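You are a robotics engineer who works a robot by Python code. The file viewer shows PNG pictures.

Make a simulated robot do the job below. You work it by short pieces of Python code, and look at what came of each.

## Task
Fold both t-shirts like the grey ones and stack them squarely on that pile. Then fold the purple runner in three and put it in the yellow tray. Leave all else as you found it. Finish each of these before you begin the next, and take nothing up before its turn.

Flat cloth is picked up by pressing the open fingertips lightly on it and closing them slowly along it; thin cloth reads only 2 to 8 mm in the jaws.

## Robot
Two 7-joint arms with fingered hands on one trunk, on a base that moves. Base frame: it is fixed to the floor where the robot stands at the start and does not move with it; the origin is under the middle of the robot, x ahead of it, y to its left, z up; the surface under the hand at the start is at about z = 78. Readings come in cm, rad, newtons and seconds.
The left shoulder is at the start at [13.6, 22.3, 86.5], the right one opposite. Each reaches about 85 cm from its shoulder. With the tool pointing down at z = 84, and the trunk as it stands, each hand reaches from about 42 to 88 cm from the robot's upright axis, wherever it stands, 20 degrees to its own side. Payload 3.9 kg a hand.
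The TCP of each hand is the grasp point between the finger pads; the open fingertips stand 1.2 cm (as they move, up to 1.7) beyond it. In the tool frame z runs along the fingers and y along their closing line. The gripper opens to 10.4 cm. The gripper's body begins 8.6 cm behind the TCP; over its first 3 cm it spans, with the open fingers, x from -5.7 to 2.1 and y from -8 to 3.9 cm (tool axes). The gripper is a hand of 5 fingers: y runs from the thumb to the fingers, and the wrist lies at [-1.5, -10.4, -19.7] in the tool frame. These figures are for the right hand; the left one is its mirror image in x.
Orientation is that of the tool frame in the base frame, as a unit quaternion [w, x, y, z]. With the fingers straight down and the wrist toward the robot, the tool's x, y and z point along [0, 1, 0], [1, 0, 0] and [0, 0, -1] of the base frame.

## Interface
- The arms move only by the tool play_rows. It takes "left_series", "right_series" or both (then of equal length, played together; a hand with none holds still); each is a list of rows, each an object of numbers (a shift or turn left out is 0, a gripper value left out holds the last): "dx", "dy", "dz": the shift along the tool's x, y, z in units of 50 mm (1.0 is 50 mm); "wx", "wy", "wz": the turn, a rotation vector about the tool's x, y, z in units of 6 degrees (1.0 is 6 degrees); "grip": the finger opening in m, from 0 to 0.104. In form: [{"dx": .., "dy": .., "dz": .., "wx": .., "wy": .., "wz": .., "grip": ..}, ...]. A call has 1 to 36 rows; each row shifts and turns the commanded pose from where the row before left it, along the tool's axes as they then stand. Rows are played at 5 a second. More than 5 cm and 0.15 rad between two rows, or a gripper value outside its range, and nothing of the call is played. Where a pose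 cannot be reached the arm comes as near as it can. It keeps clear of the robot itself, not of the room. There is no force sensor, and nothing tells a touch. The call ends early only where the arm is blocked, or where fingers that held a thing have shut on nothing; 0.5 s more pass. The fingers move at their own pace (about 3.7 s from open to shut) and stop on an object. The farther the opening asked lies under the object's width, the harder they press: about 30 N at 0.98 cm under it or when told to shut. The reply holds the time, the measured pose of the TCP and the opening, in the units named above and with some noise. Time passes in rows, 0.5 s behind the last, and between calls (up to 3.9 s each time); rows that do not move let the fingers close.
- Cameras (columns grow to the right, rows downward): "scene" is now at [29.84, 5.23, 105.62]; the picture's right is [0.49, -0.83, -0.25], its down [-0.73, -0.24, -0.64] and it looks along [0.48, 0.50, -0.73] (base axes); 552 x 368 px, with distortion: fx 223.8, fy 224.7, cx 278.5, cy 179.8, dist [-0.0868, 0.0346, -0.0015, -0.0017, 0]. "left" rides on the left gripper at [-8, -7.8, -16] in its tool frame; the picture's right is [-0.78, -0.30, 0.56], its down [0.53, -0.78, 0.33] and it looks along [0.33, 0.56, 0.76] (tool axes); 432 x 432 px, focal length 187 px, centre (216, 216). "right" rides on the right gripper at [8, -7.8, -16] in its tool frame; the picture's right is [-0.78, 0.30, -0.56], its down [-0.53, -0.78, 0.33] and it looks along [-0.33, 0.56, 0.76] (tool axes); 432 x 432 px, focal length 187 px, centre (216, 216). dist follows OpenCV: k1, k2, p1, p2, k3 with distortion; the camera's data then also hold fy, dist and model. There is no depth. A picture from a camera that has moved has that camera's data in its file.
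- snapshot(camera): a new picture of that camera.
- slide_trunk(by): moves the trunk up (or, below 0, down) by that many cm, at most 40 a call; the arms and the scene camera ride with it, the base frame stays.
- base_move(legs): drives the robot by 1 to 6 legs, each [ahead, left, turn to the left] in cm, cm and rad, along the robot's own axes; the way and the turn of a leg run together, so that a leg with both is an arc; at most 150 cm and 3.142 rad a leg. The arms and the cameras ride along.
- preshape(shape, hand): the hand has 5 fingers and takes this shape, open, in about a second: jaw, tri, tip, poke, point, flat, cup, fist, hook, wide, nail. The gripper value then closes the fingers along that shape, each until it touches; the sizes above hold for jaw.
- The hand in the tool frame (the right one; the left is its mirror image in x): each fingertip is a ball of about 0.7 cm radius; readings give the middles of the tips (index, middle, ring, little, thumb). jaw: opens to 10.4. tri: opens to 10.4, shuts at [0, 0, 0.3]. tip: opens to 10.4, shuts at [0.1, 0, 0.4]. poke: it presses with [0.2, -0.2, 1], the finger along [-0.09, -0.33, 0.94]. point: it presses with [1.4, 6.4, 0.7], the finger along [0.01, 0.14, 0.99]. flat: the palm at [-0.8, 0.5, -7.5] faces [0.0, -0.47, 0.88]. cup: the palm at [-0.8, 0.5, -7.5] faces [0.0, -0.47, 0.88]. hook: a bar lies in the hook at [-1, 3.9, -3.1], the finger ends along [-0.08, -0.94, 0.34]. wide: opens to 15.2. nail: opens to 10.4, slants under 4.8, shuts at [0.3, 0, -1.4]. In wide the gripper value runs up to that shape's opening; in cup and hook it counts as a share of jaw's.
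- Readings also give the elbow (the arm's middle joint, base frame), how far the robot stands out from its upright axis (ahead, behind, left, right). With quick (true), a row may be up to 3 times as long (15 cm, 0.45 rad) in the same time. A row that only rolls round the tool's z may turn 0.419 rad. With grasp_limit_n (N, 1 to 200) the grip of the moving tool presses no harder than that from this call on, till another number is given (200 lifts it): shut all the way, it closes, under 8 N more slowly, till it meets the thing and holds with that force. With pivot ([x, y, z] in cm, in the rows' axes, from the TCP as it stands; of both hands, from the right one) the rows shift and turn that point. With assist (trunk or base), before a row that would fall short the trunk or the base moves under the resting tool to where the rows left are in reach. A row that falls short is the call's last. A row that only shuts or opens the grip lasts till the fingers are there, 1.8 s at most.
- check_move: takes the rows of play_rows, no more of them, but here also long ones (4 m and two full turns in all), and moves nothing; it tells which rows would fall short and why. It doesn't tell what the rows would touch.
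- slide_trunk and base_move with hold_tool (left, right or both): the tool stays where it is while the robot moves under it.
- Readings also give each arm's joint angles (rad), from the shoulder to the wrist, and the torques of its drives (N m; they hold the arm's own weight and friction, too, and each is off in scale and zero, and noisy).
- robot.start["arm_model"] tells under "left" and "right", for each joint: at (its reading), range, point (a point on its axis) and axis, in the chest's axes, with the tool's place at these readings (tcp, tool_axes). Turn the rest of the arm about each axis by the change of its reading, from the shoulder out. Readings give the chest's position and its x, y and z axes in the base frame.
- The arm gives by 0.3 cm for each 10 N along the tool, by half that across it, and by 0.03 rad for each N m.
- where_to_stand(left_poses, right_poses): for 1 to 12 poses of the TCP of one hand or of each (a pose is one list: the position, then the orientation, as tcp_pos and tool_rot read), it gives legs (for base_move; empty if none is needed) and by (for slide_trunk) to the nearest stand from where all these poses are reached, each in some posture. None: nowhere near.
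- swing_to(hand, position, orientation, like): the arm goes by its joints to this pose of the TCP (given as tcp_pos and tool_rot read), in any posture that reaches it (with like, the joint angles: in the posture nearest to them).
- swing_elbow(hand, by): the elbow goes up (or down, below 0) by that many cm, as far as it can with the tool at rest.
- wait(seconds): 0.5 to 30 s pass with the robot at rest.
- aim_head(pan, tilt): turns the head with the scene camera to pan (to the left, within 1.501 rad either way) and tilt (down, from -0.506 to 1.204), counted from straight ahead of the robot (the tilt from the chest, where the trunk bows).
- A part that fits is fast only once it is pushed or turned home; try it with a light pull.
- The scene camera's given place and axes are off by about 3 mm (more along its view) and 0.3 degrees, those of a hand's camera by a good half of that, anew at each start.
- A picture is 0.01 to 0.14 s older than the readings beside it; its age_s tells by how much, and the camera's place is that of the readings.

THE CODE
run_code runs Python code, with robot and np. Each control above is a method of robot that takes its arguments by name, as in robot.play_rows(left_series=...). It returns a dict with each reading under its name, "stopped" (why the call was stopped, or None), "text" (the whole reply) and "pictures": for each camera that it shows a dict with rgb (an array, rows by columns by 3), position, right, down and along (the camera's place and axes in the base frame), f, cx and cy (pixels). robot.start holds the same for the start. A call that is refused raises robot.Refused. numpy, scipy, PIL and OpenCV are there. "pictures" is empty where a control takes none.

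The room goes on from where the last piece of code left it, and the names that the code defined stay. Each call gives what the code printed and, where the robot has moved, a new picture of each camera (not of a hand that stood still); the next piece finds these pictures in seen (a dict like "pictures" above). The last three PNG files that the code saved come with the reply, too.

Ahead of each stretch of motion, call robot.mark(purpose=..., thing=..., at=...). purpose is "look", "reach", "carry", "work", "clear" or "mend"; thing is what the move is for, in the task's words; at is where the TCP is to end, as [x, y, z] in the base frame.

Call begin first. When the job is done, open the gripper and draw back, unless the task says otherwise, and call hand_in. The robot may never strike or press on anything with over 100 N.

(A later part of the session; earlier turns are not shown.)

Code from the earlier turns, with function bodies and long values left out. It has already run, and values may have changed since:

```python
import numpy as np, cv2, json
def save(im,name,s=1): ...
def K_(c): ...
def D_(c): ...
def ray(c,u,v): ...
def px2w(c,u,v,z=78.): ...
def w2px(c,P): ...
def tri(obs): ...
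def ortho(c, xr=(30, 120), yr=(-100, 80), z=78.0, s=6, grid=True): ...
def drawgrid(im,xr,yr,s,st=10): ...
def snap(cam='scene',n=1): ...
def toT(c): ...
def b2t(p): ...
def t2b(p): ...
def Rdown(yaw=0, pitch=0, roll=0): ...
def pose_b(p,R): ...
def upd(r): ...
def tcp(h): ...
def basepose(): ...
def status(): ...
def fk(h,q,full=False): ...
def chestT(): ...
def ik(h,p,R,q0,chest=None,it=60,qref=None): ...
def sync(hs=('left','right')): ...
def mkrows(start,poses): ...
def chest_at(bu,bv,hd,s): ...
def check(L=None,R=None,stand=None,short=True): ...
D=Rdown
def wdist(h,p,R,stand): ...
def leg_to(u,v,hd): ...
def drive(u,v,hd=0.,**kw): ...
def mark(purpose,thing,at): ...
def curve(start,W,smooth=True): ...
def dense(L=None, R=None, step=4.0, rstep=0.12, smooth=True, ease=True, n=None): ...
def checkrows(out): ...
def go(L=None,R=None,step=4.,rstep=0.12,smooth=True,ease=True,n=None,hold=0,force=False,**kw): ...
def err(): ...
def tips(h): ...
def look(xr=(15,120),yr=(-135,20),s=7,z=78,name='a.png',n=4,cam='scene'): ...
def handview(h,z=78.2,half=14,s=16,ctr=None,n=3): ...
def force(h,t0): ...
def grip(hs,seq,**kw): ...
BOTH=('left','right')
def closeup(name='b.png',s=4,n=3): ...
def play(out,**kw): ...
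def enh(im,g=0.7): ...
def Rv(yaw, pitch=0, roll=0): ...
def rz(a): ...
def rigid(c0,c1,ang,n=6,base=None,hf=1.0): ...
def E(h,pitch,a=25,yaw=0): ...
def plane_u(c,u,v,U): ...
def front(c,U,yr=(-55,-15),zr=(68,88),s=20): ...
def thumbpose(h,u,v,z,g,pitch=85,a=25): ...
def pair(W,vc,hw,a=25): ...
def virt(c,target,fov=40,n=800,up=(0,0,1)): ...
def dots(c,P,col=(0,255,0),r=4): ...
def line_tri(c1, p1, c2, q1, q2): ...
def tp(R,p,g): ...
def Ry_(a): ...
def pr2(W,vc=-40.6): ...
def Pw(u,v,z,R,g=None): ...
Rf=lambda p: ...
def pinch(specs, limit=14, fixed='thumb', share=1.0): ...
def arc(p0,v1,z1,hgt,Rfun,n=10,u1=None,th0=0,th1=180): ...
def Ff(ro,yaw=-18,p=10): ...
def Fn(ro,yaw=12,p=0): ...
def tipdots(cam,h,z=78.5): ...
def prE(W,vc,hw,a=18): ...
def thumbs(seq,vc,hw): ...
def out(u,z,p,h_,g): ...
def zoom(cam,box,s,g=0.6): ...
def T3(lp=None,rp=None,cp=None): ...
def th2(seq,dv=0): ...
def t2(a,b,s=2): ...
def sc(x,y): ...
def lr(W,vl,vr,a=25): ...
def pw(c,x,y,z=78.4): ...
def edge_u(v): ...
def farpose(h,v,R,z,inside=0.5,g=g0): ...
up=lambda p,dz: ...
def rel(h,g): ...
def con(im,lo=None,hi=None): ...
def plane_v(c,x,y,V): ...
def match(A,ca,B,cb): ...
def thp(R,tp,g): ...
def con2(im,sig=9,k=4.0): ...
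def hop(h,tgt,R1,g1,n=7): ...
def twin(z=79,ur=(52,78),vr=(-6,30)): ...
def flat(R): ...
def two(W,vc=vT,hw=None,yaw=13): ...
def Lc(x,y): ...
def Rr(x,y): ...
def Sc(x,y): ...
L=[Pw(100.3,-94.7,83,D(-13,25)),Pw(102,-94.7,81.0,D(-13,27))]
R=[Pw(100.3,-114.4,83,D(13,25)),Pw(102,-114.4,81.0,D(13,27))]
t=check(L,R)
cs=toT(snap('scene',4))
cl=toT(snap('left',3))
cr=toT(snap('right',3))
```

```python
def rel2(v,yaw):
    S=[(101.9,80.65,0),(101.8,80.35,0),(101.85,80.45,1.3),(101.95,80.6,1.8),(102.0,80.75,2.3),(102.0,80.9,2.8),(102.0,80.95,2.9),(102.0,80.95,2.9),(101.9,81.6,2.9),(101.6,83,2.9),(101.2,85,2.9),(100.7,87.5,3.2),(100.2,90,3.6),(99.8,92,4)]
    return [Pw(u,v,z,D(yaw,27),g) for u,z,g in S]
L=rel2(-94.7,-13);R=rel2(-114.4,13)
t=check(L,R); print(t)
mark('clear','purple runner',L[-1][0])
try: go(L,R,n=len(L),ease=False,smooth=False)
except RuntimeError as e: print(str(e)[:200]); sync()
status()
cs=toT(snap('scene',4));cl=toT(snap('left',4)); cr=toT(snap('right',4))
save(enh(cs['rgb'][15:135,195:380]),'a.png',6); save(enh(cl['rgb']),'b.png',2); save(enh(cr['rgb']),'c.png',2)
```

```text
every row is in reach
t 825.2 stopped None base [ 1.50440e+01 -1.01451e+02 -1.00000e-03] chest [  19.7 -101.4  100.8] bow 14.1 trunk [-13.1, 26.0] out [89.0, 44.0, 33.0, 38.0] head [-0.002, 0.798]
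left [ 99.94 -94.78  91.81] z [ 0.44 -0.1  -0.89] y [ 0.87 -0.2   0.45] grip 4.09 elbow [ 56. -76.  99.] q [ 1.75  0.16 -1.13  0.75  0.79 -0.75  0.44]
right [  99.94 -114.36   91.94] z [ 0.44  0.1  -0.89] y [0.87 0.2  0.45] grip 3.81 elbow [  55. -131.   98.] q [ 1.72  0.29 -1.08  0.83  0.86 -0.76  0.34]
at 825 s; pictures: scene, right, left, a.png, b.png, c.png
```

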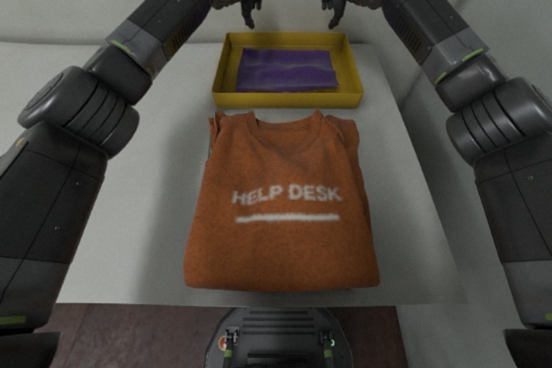

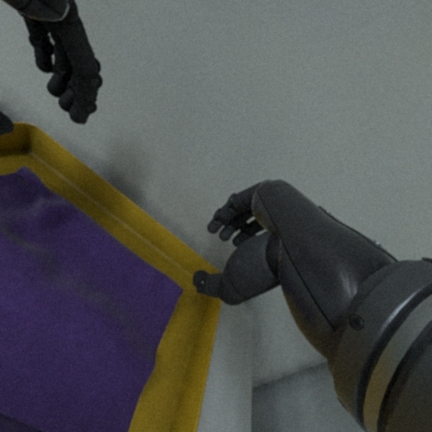

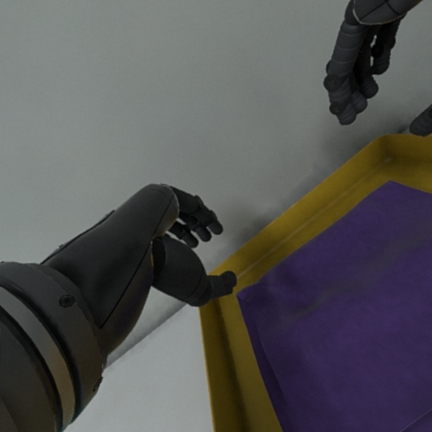

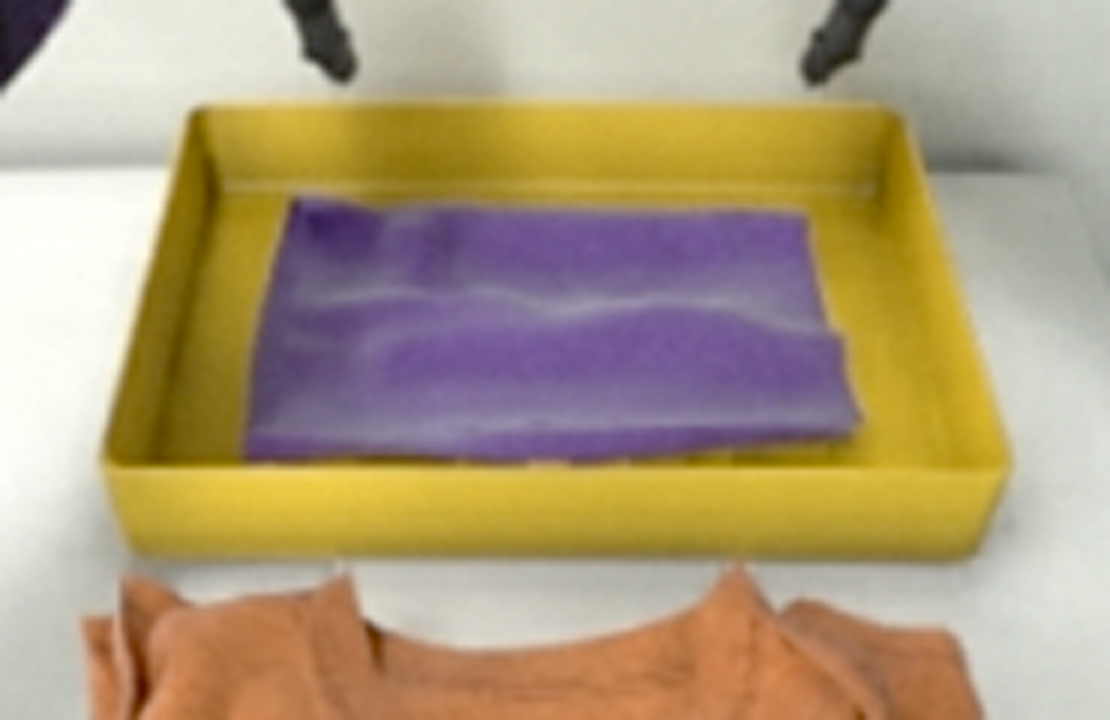

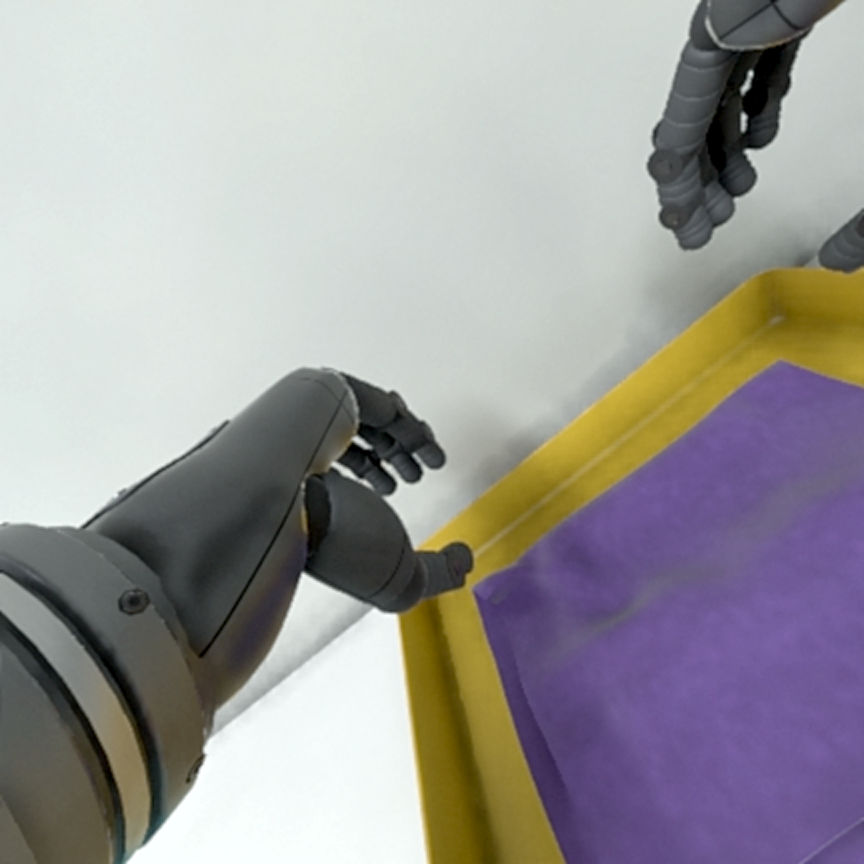

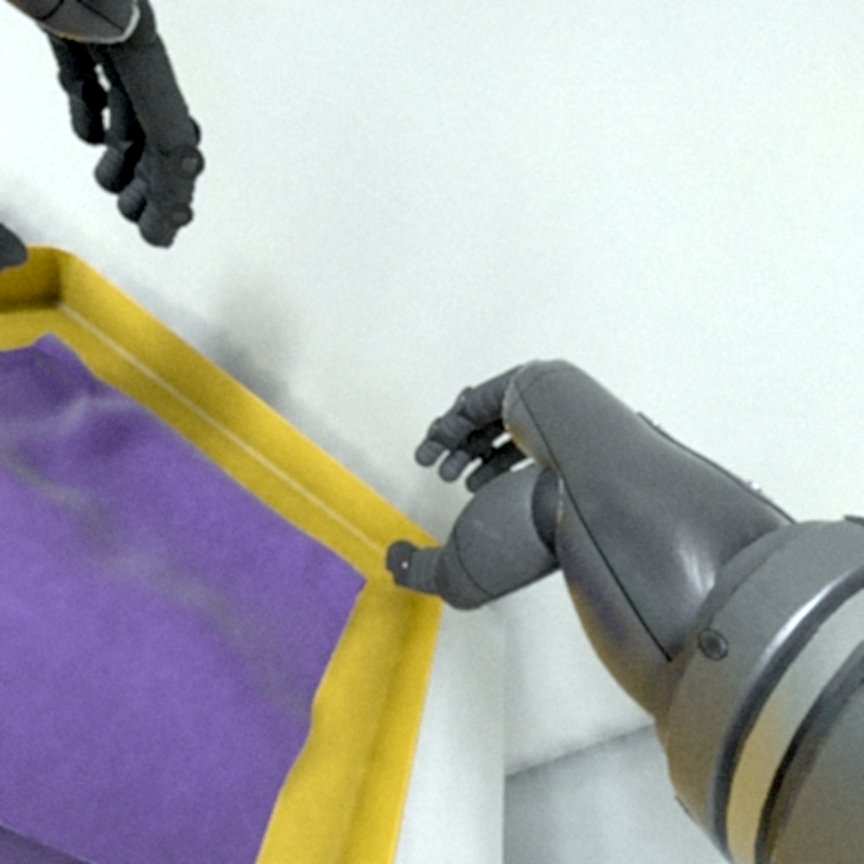

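```python
L=[Pw(96,-93.5,98,D(-13,22),6.5),Pw(88,-92,104,D(-13,14),10.4)];R=[Pw(96,-114.8,98,D(13,22),6.5),Pw(88,-115,104,D(13,14),10.4)]
t=check(L,R); print(t)
mark('clear','purple runner',L[-1][0])
go(L,R,step=1.8)
status()
cs=toT(snap('scene',6));cl=toT(snap('left',6)); cr=toT(snap('right',6))
save(np.hstack([np.array(drawgrid(enh(np.array(ortho(c,(76,114),(-126,-82),z=79,s=16,grid=False))).copy(),(76,114),(-126,-82),16)) for c in (cl,cr)]),'a.png')
save(np.hstack([con2(np.array(ortho(c,(76,114),(-126,-82),z=79,s=16,grid=False)),12,3) for c in (cl,cr)]),'b.png')
save(enh(cs['rgb']),'c.png',2.5)
```

```text
every row is in reach
t 828.5 stopped None base [ 1.50440e+01 -1.01451e+02 -1.00000e-03] chest [  19.5 -101.4  100.9] bow 13.9 trunk [-13.1, 26.0] out [80.0, 44.0, 39.0, 42.0] head [-0.002, 0.798]
left [ 88.15 -92.06 103.91] z [ 0.24 -0.06 -0.97] y [ 0.95 -0.21  0.24] grip 9.9 elbow [ 54. -70. 105.] q [ 1.94  0.33 -1.06  1.14  0.99 -1.34  0.5 ]
right [  88.06 -114.91  103.93] z [ 0.23  0.05 -0.97] y [0.95 0.21 0.24] grip 9.83 elbow [  53. -135.  105.] q [ 1.93  0.42 -1.04  1.18  1.03 -1.35  0.45]
at 828 s; pictures: scene, right, left, a.png, b.png, c.png
```

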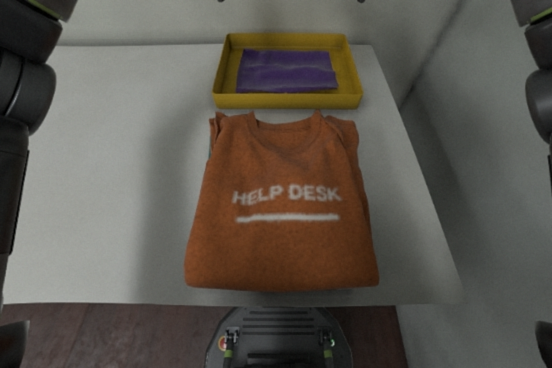

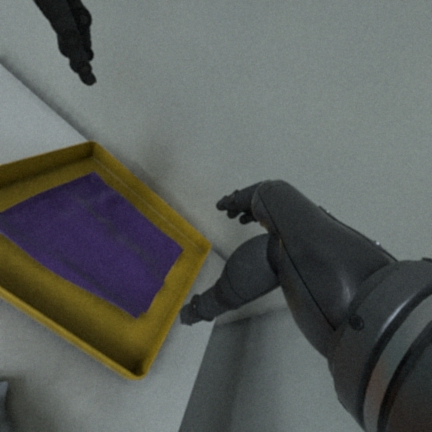

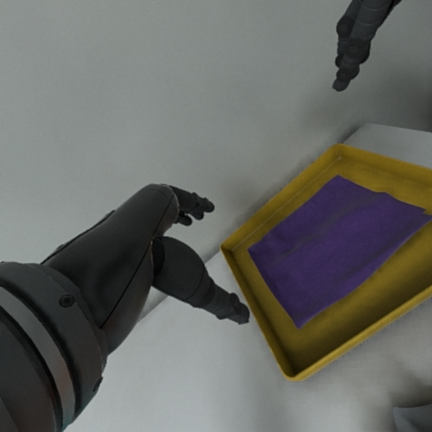

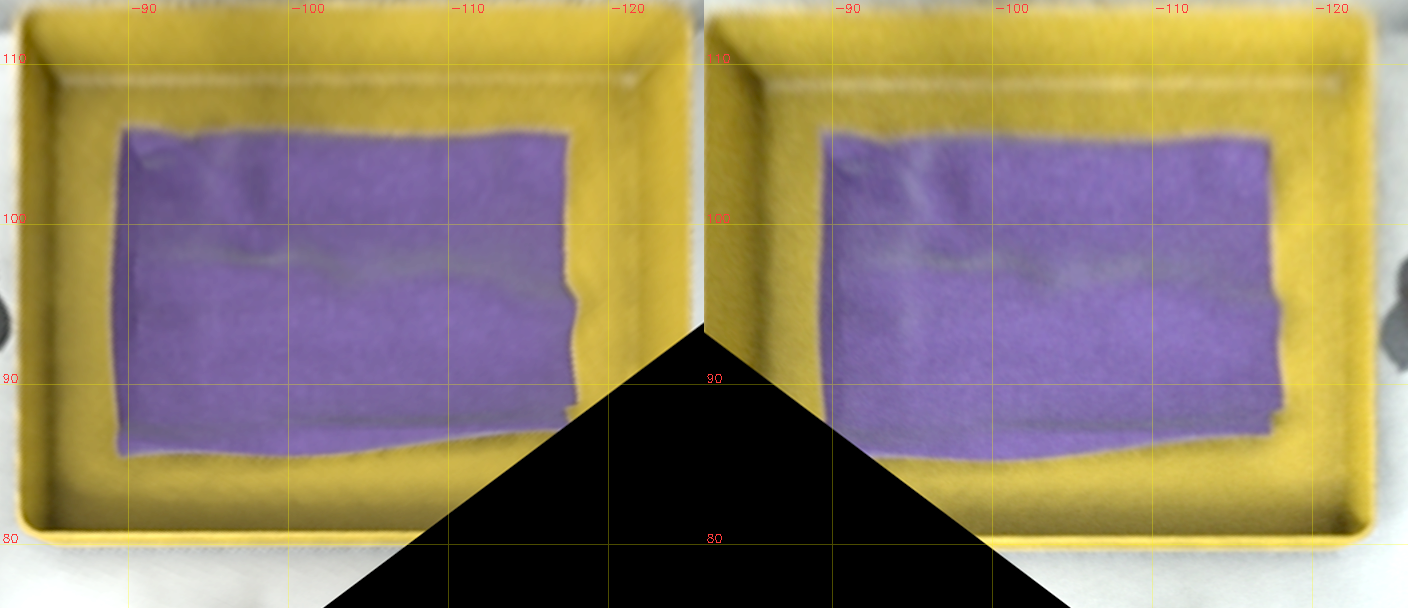

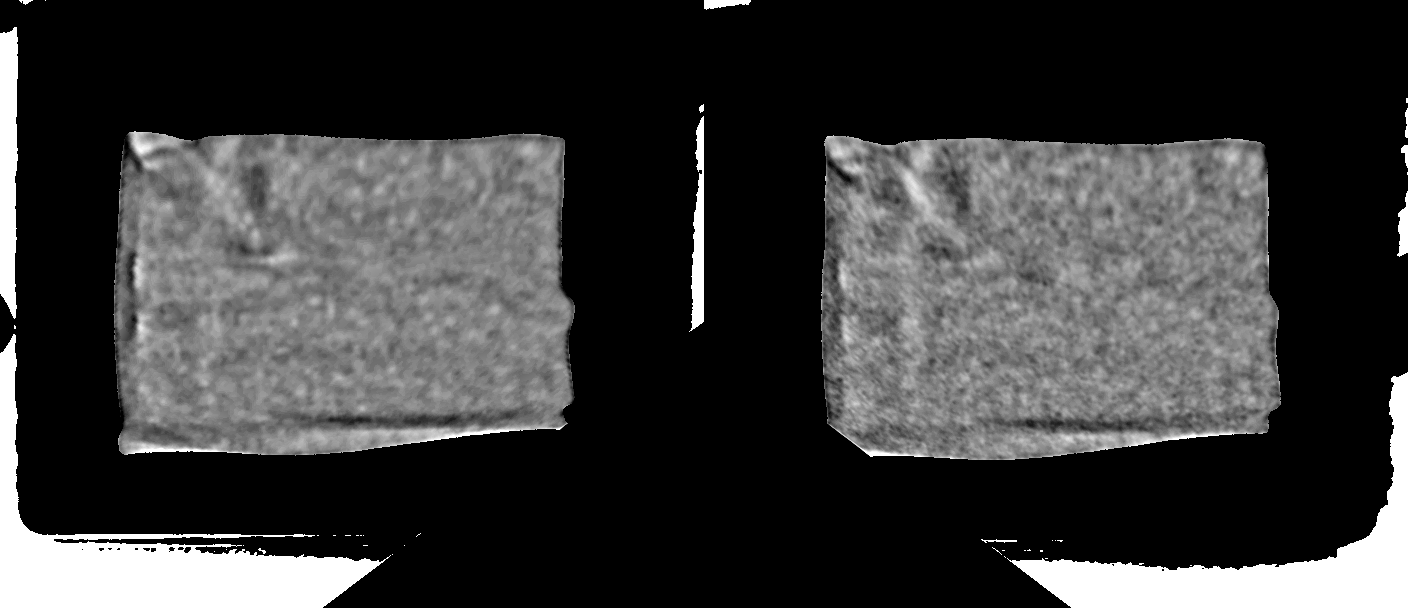

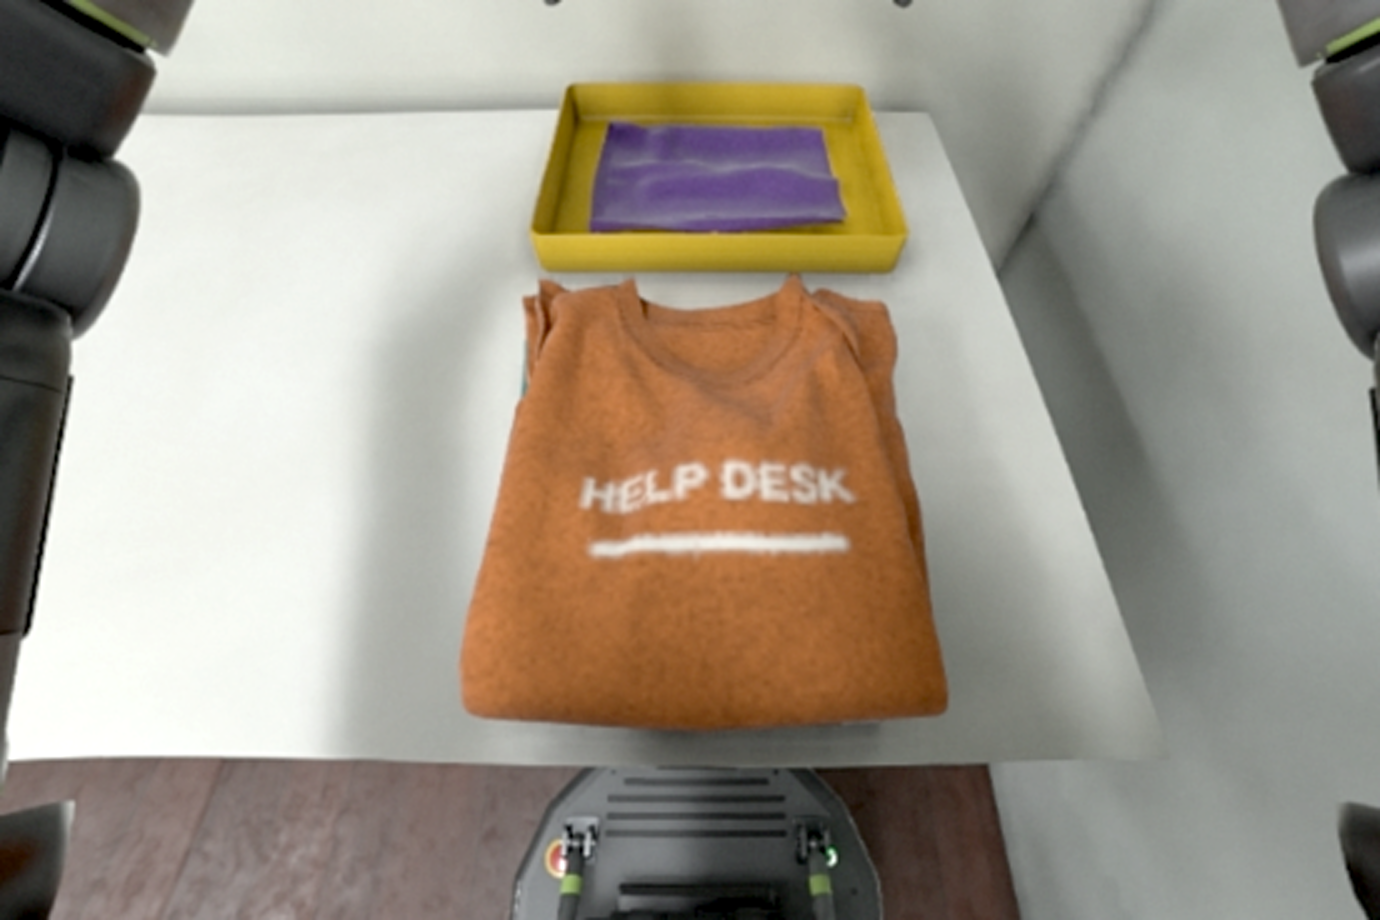

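```python
mark('clear','purple runner',(60,-92,113))
r_=robot.slide_trunk(by=9); upd(r_); sync()
drive(-13,-100.5,0.0); status()
cs=toT(snap('scene',6));cl=toT(snap('left',3)); cr=toT(snap('right',3))
save(enh(cs['rgb']),'a.png',2.5); save(np.hstack([enh(cl['rgb']),enh(cr['rgb'])]),'b.png',1.7)
save(ortho(cs,(28,115),(-135,-70),z=84,s=10),'c.png')
```

```text
t 832.9 stopped None base [-1.29170e+01 -1.00505e+02  1.00000e-03] chest [ -13.  -100.5  110.5] bow 6.2 trunk [-22.1, 17.0] out [80.0, 40.0, 33.0, 36.0] head [-0.002, 0.798]
left [ 59.56 -91.16 112.84] z [ 0.23 -0.06 -0.97] y [ 0.95 -0.21  0.24] grip 9.9 elbow [ 23. -75. 112.] q [ 1.67  0.12 -0.64  0.91  0.64 -1.39  0.24]
right [  59.53 -114.06  112.86] z [ 0.23  0.06 -0.97] y [0.95 0.21 0.24] grip 9.83 elbow [  23. -128.  111.] q [ 1.66  0.21 -0.64  0.95  0.7  -1.4   0.2 ]
at 833 s; pictures: scene, right, left, a.png, b.png, c.png
```

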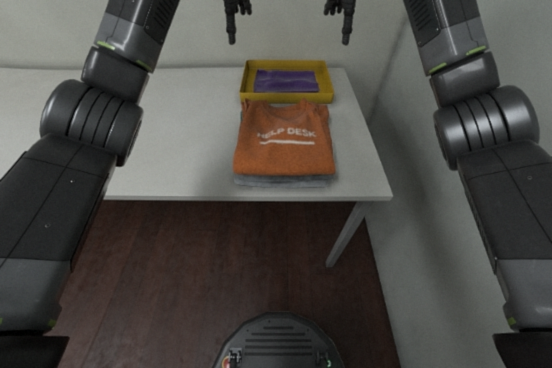

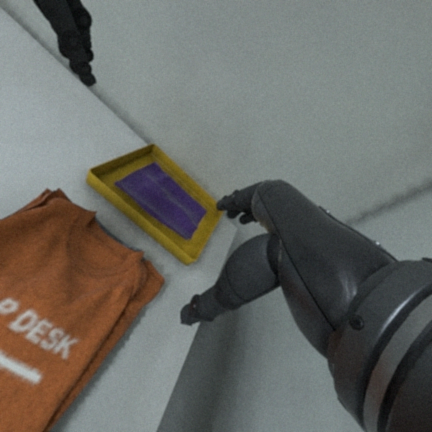

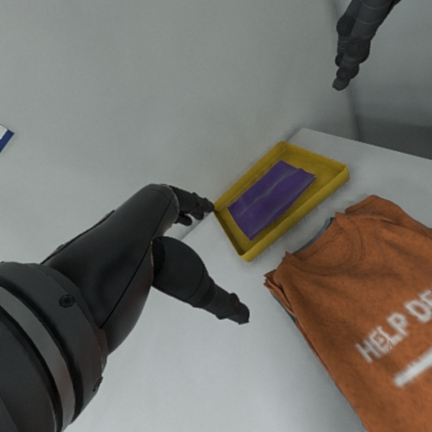

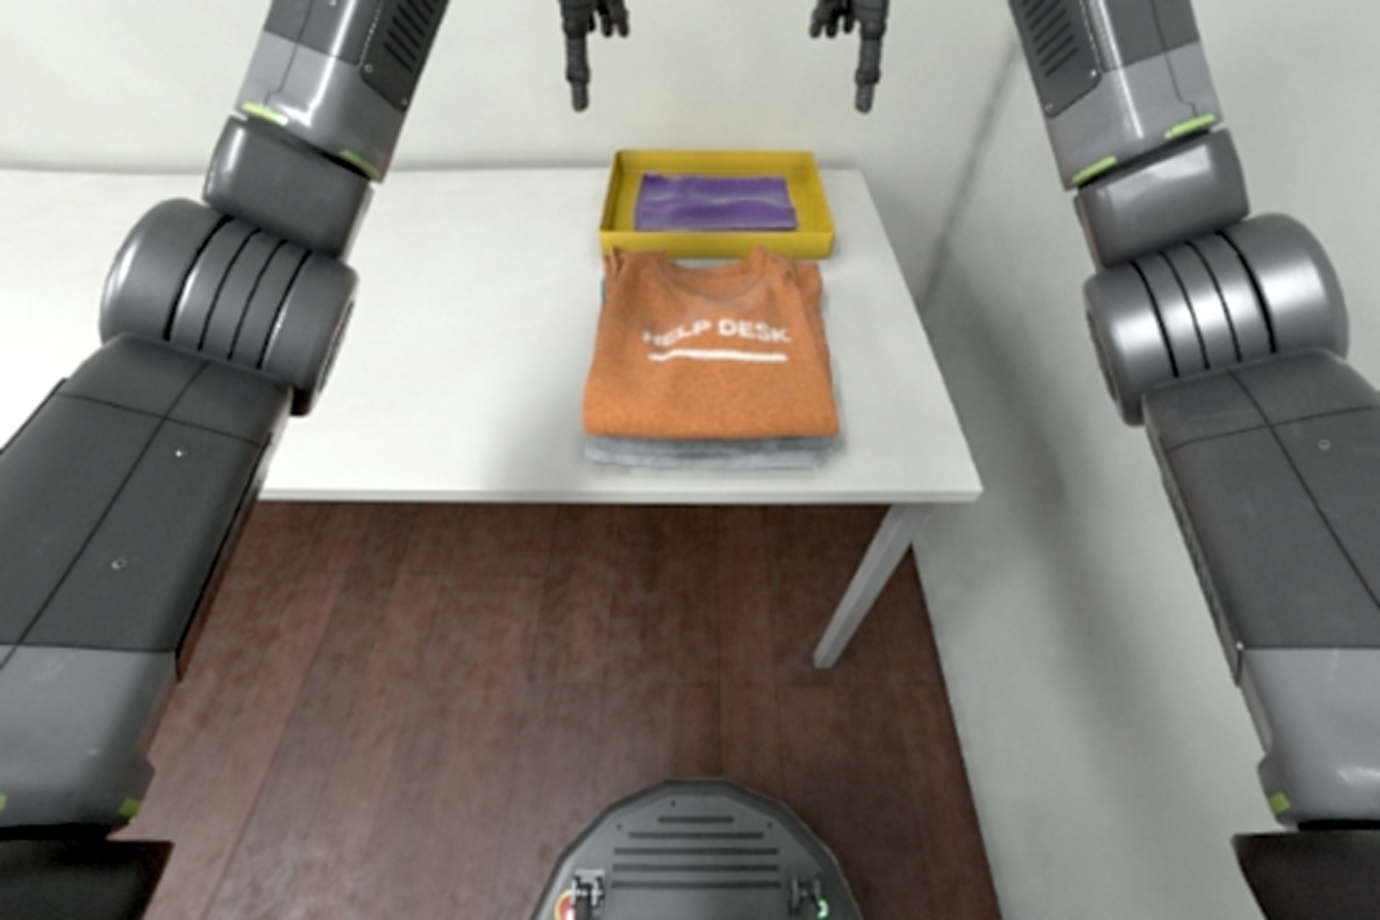

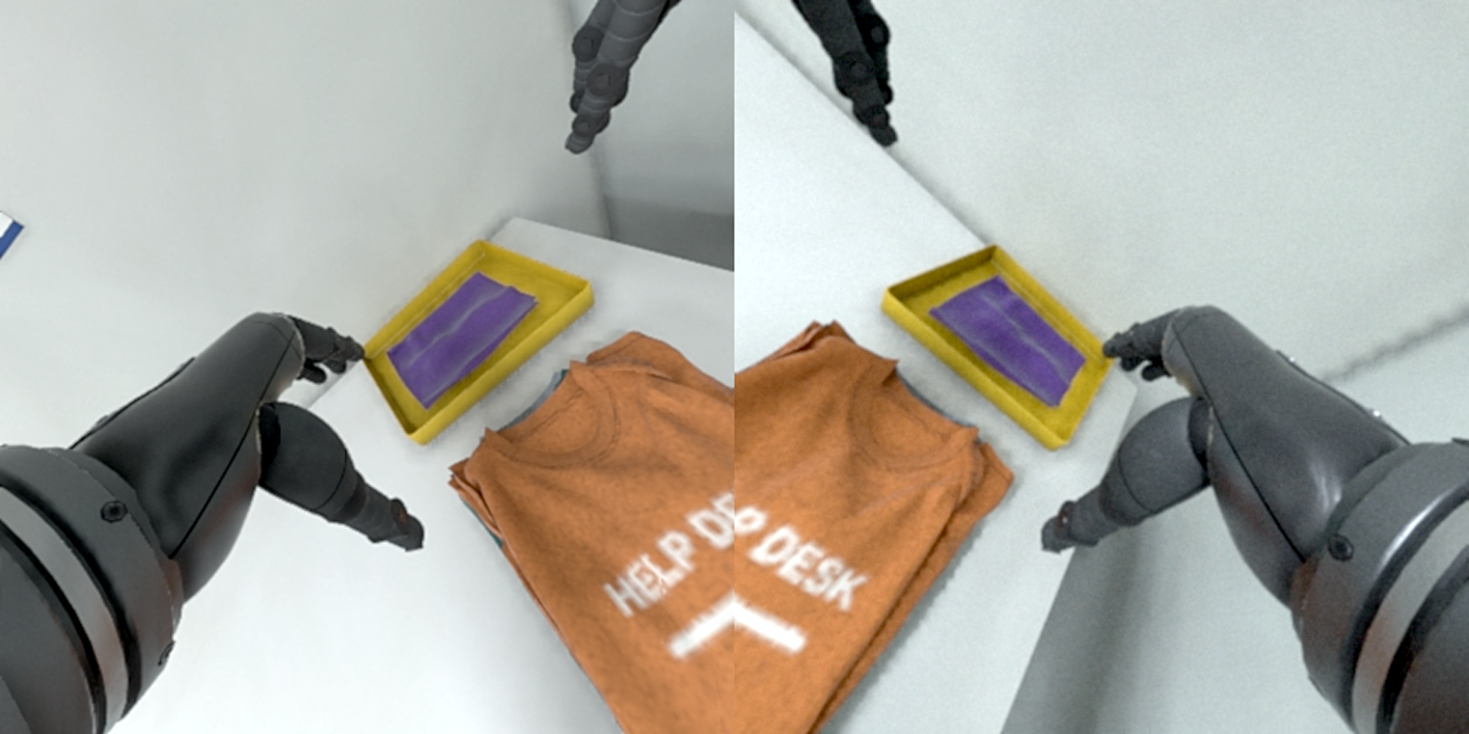

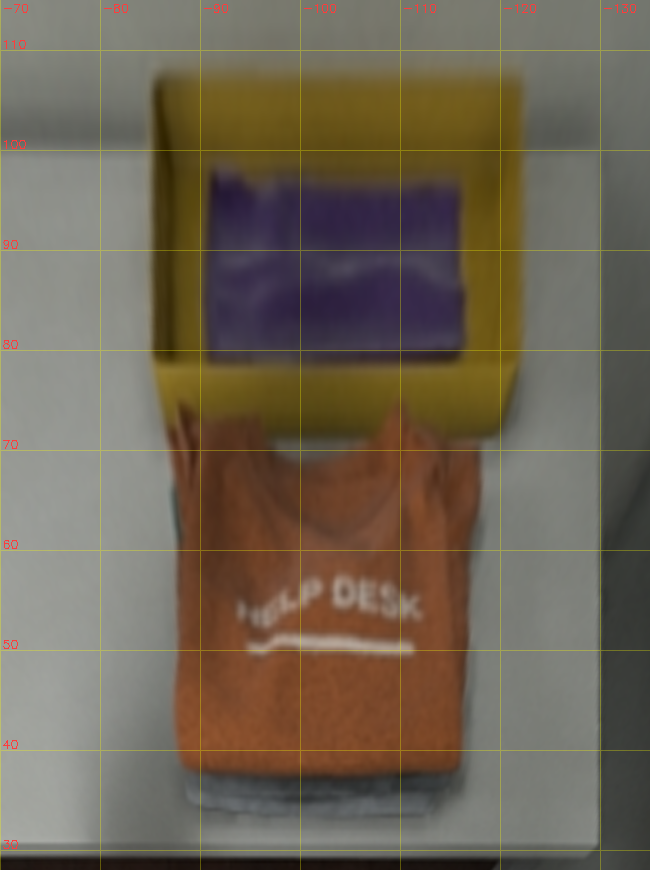

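Request:
hand_in()

```text
Handed in.
```

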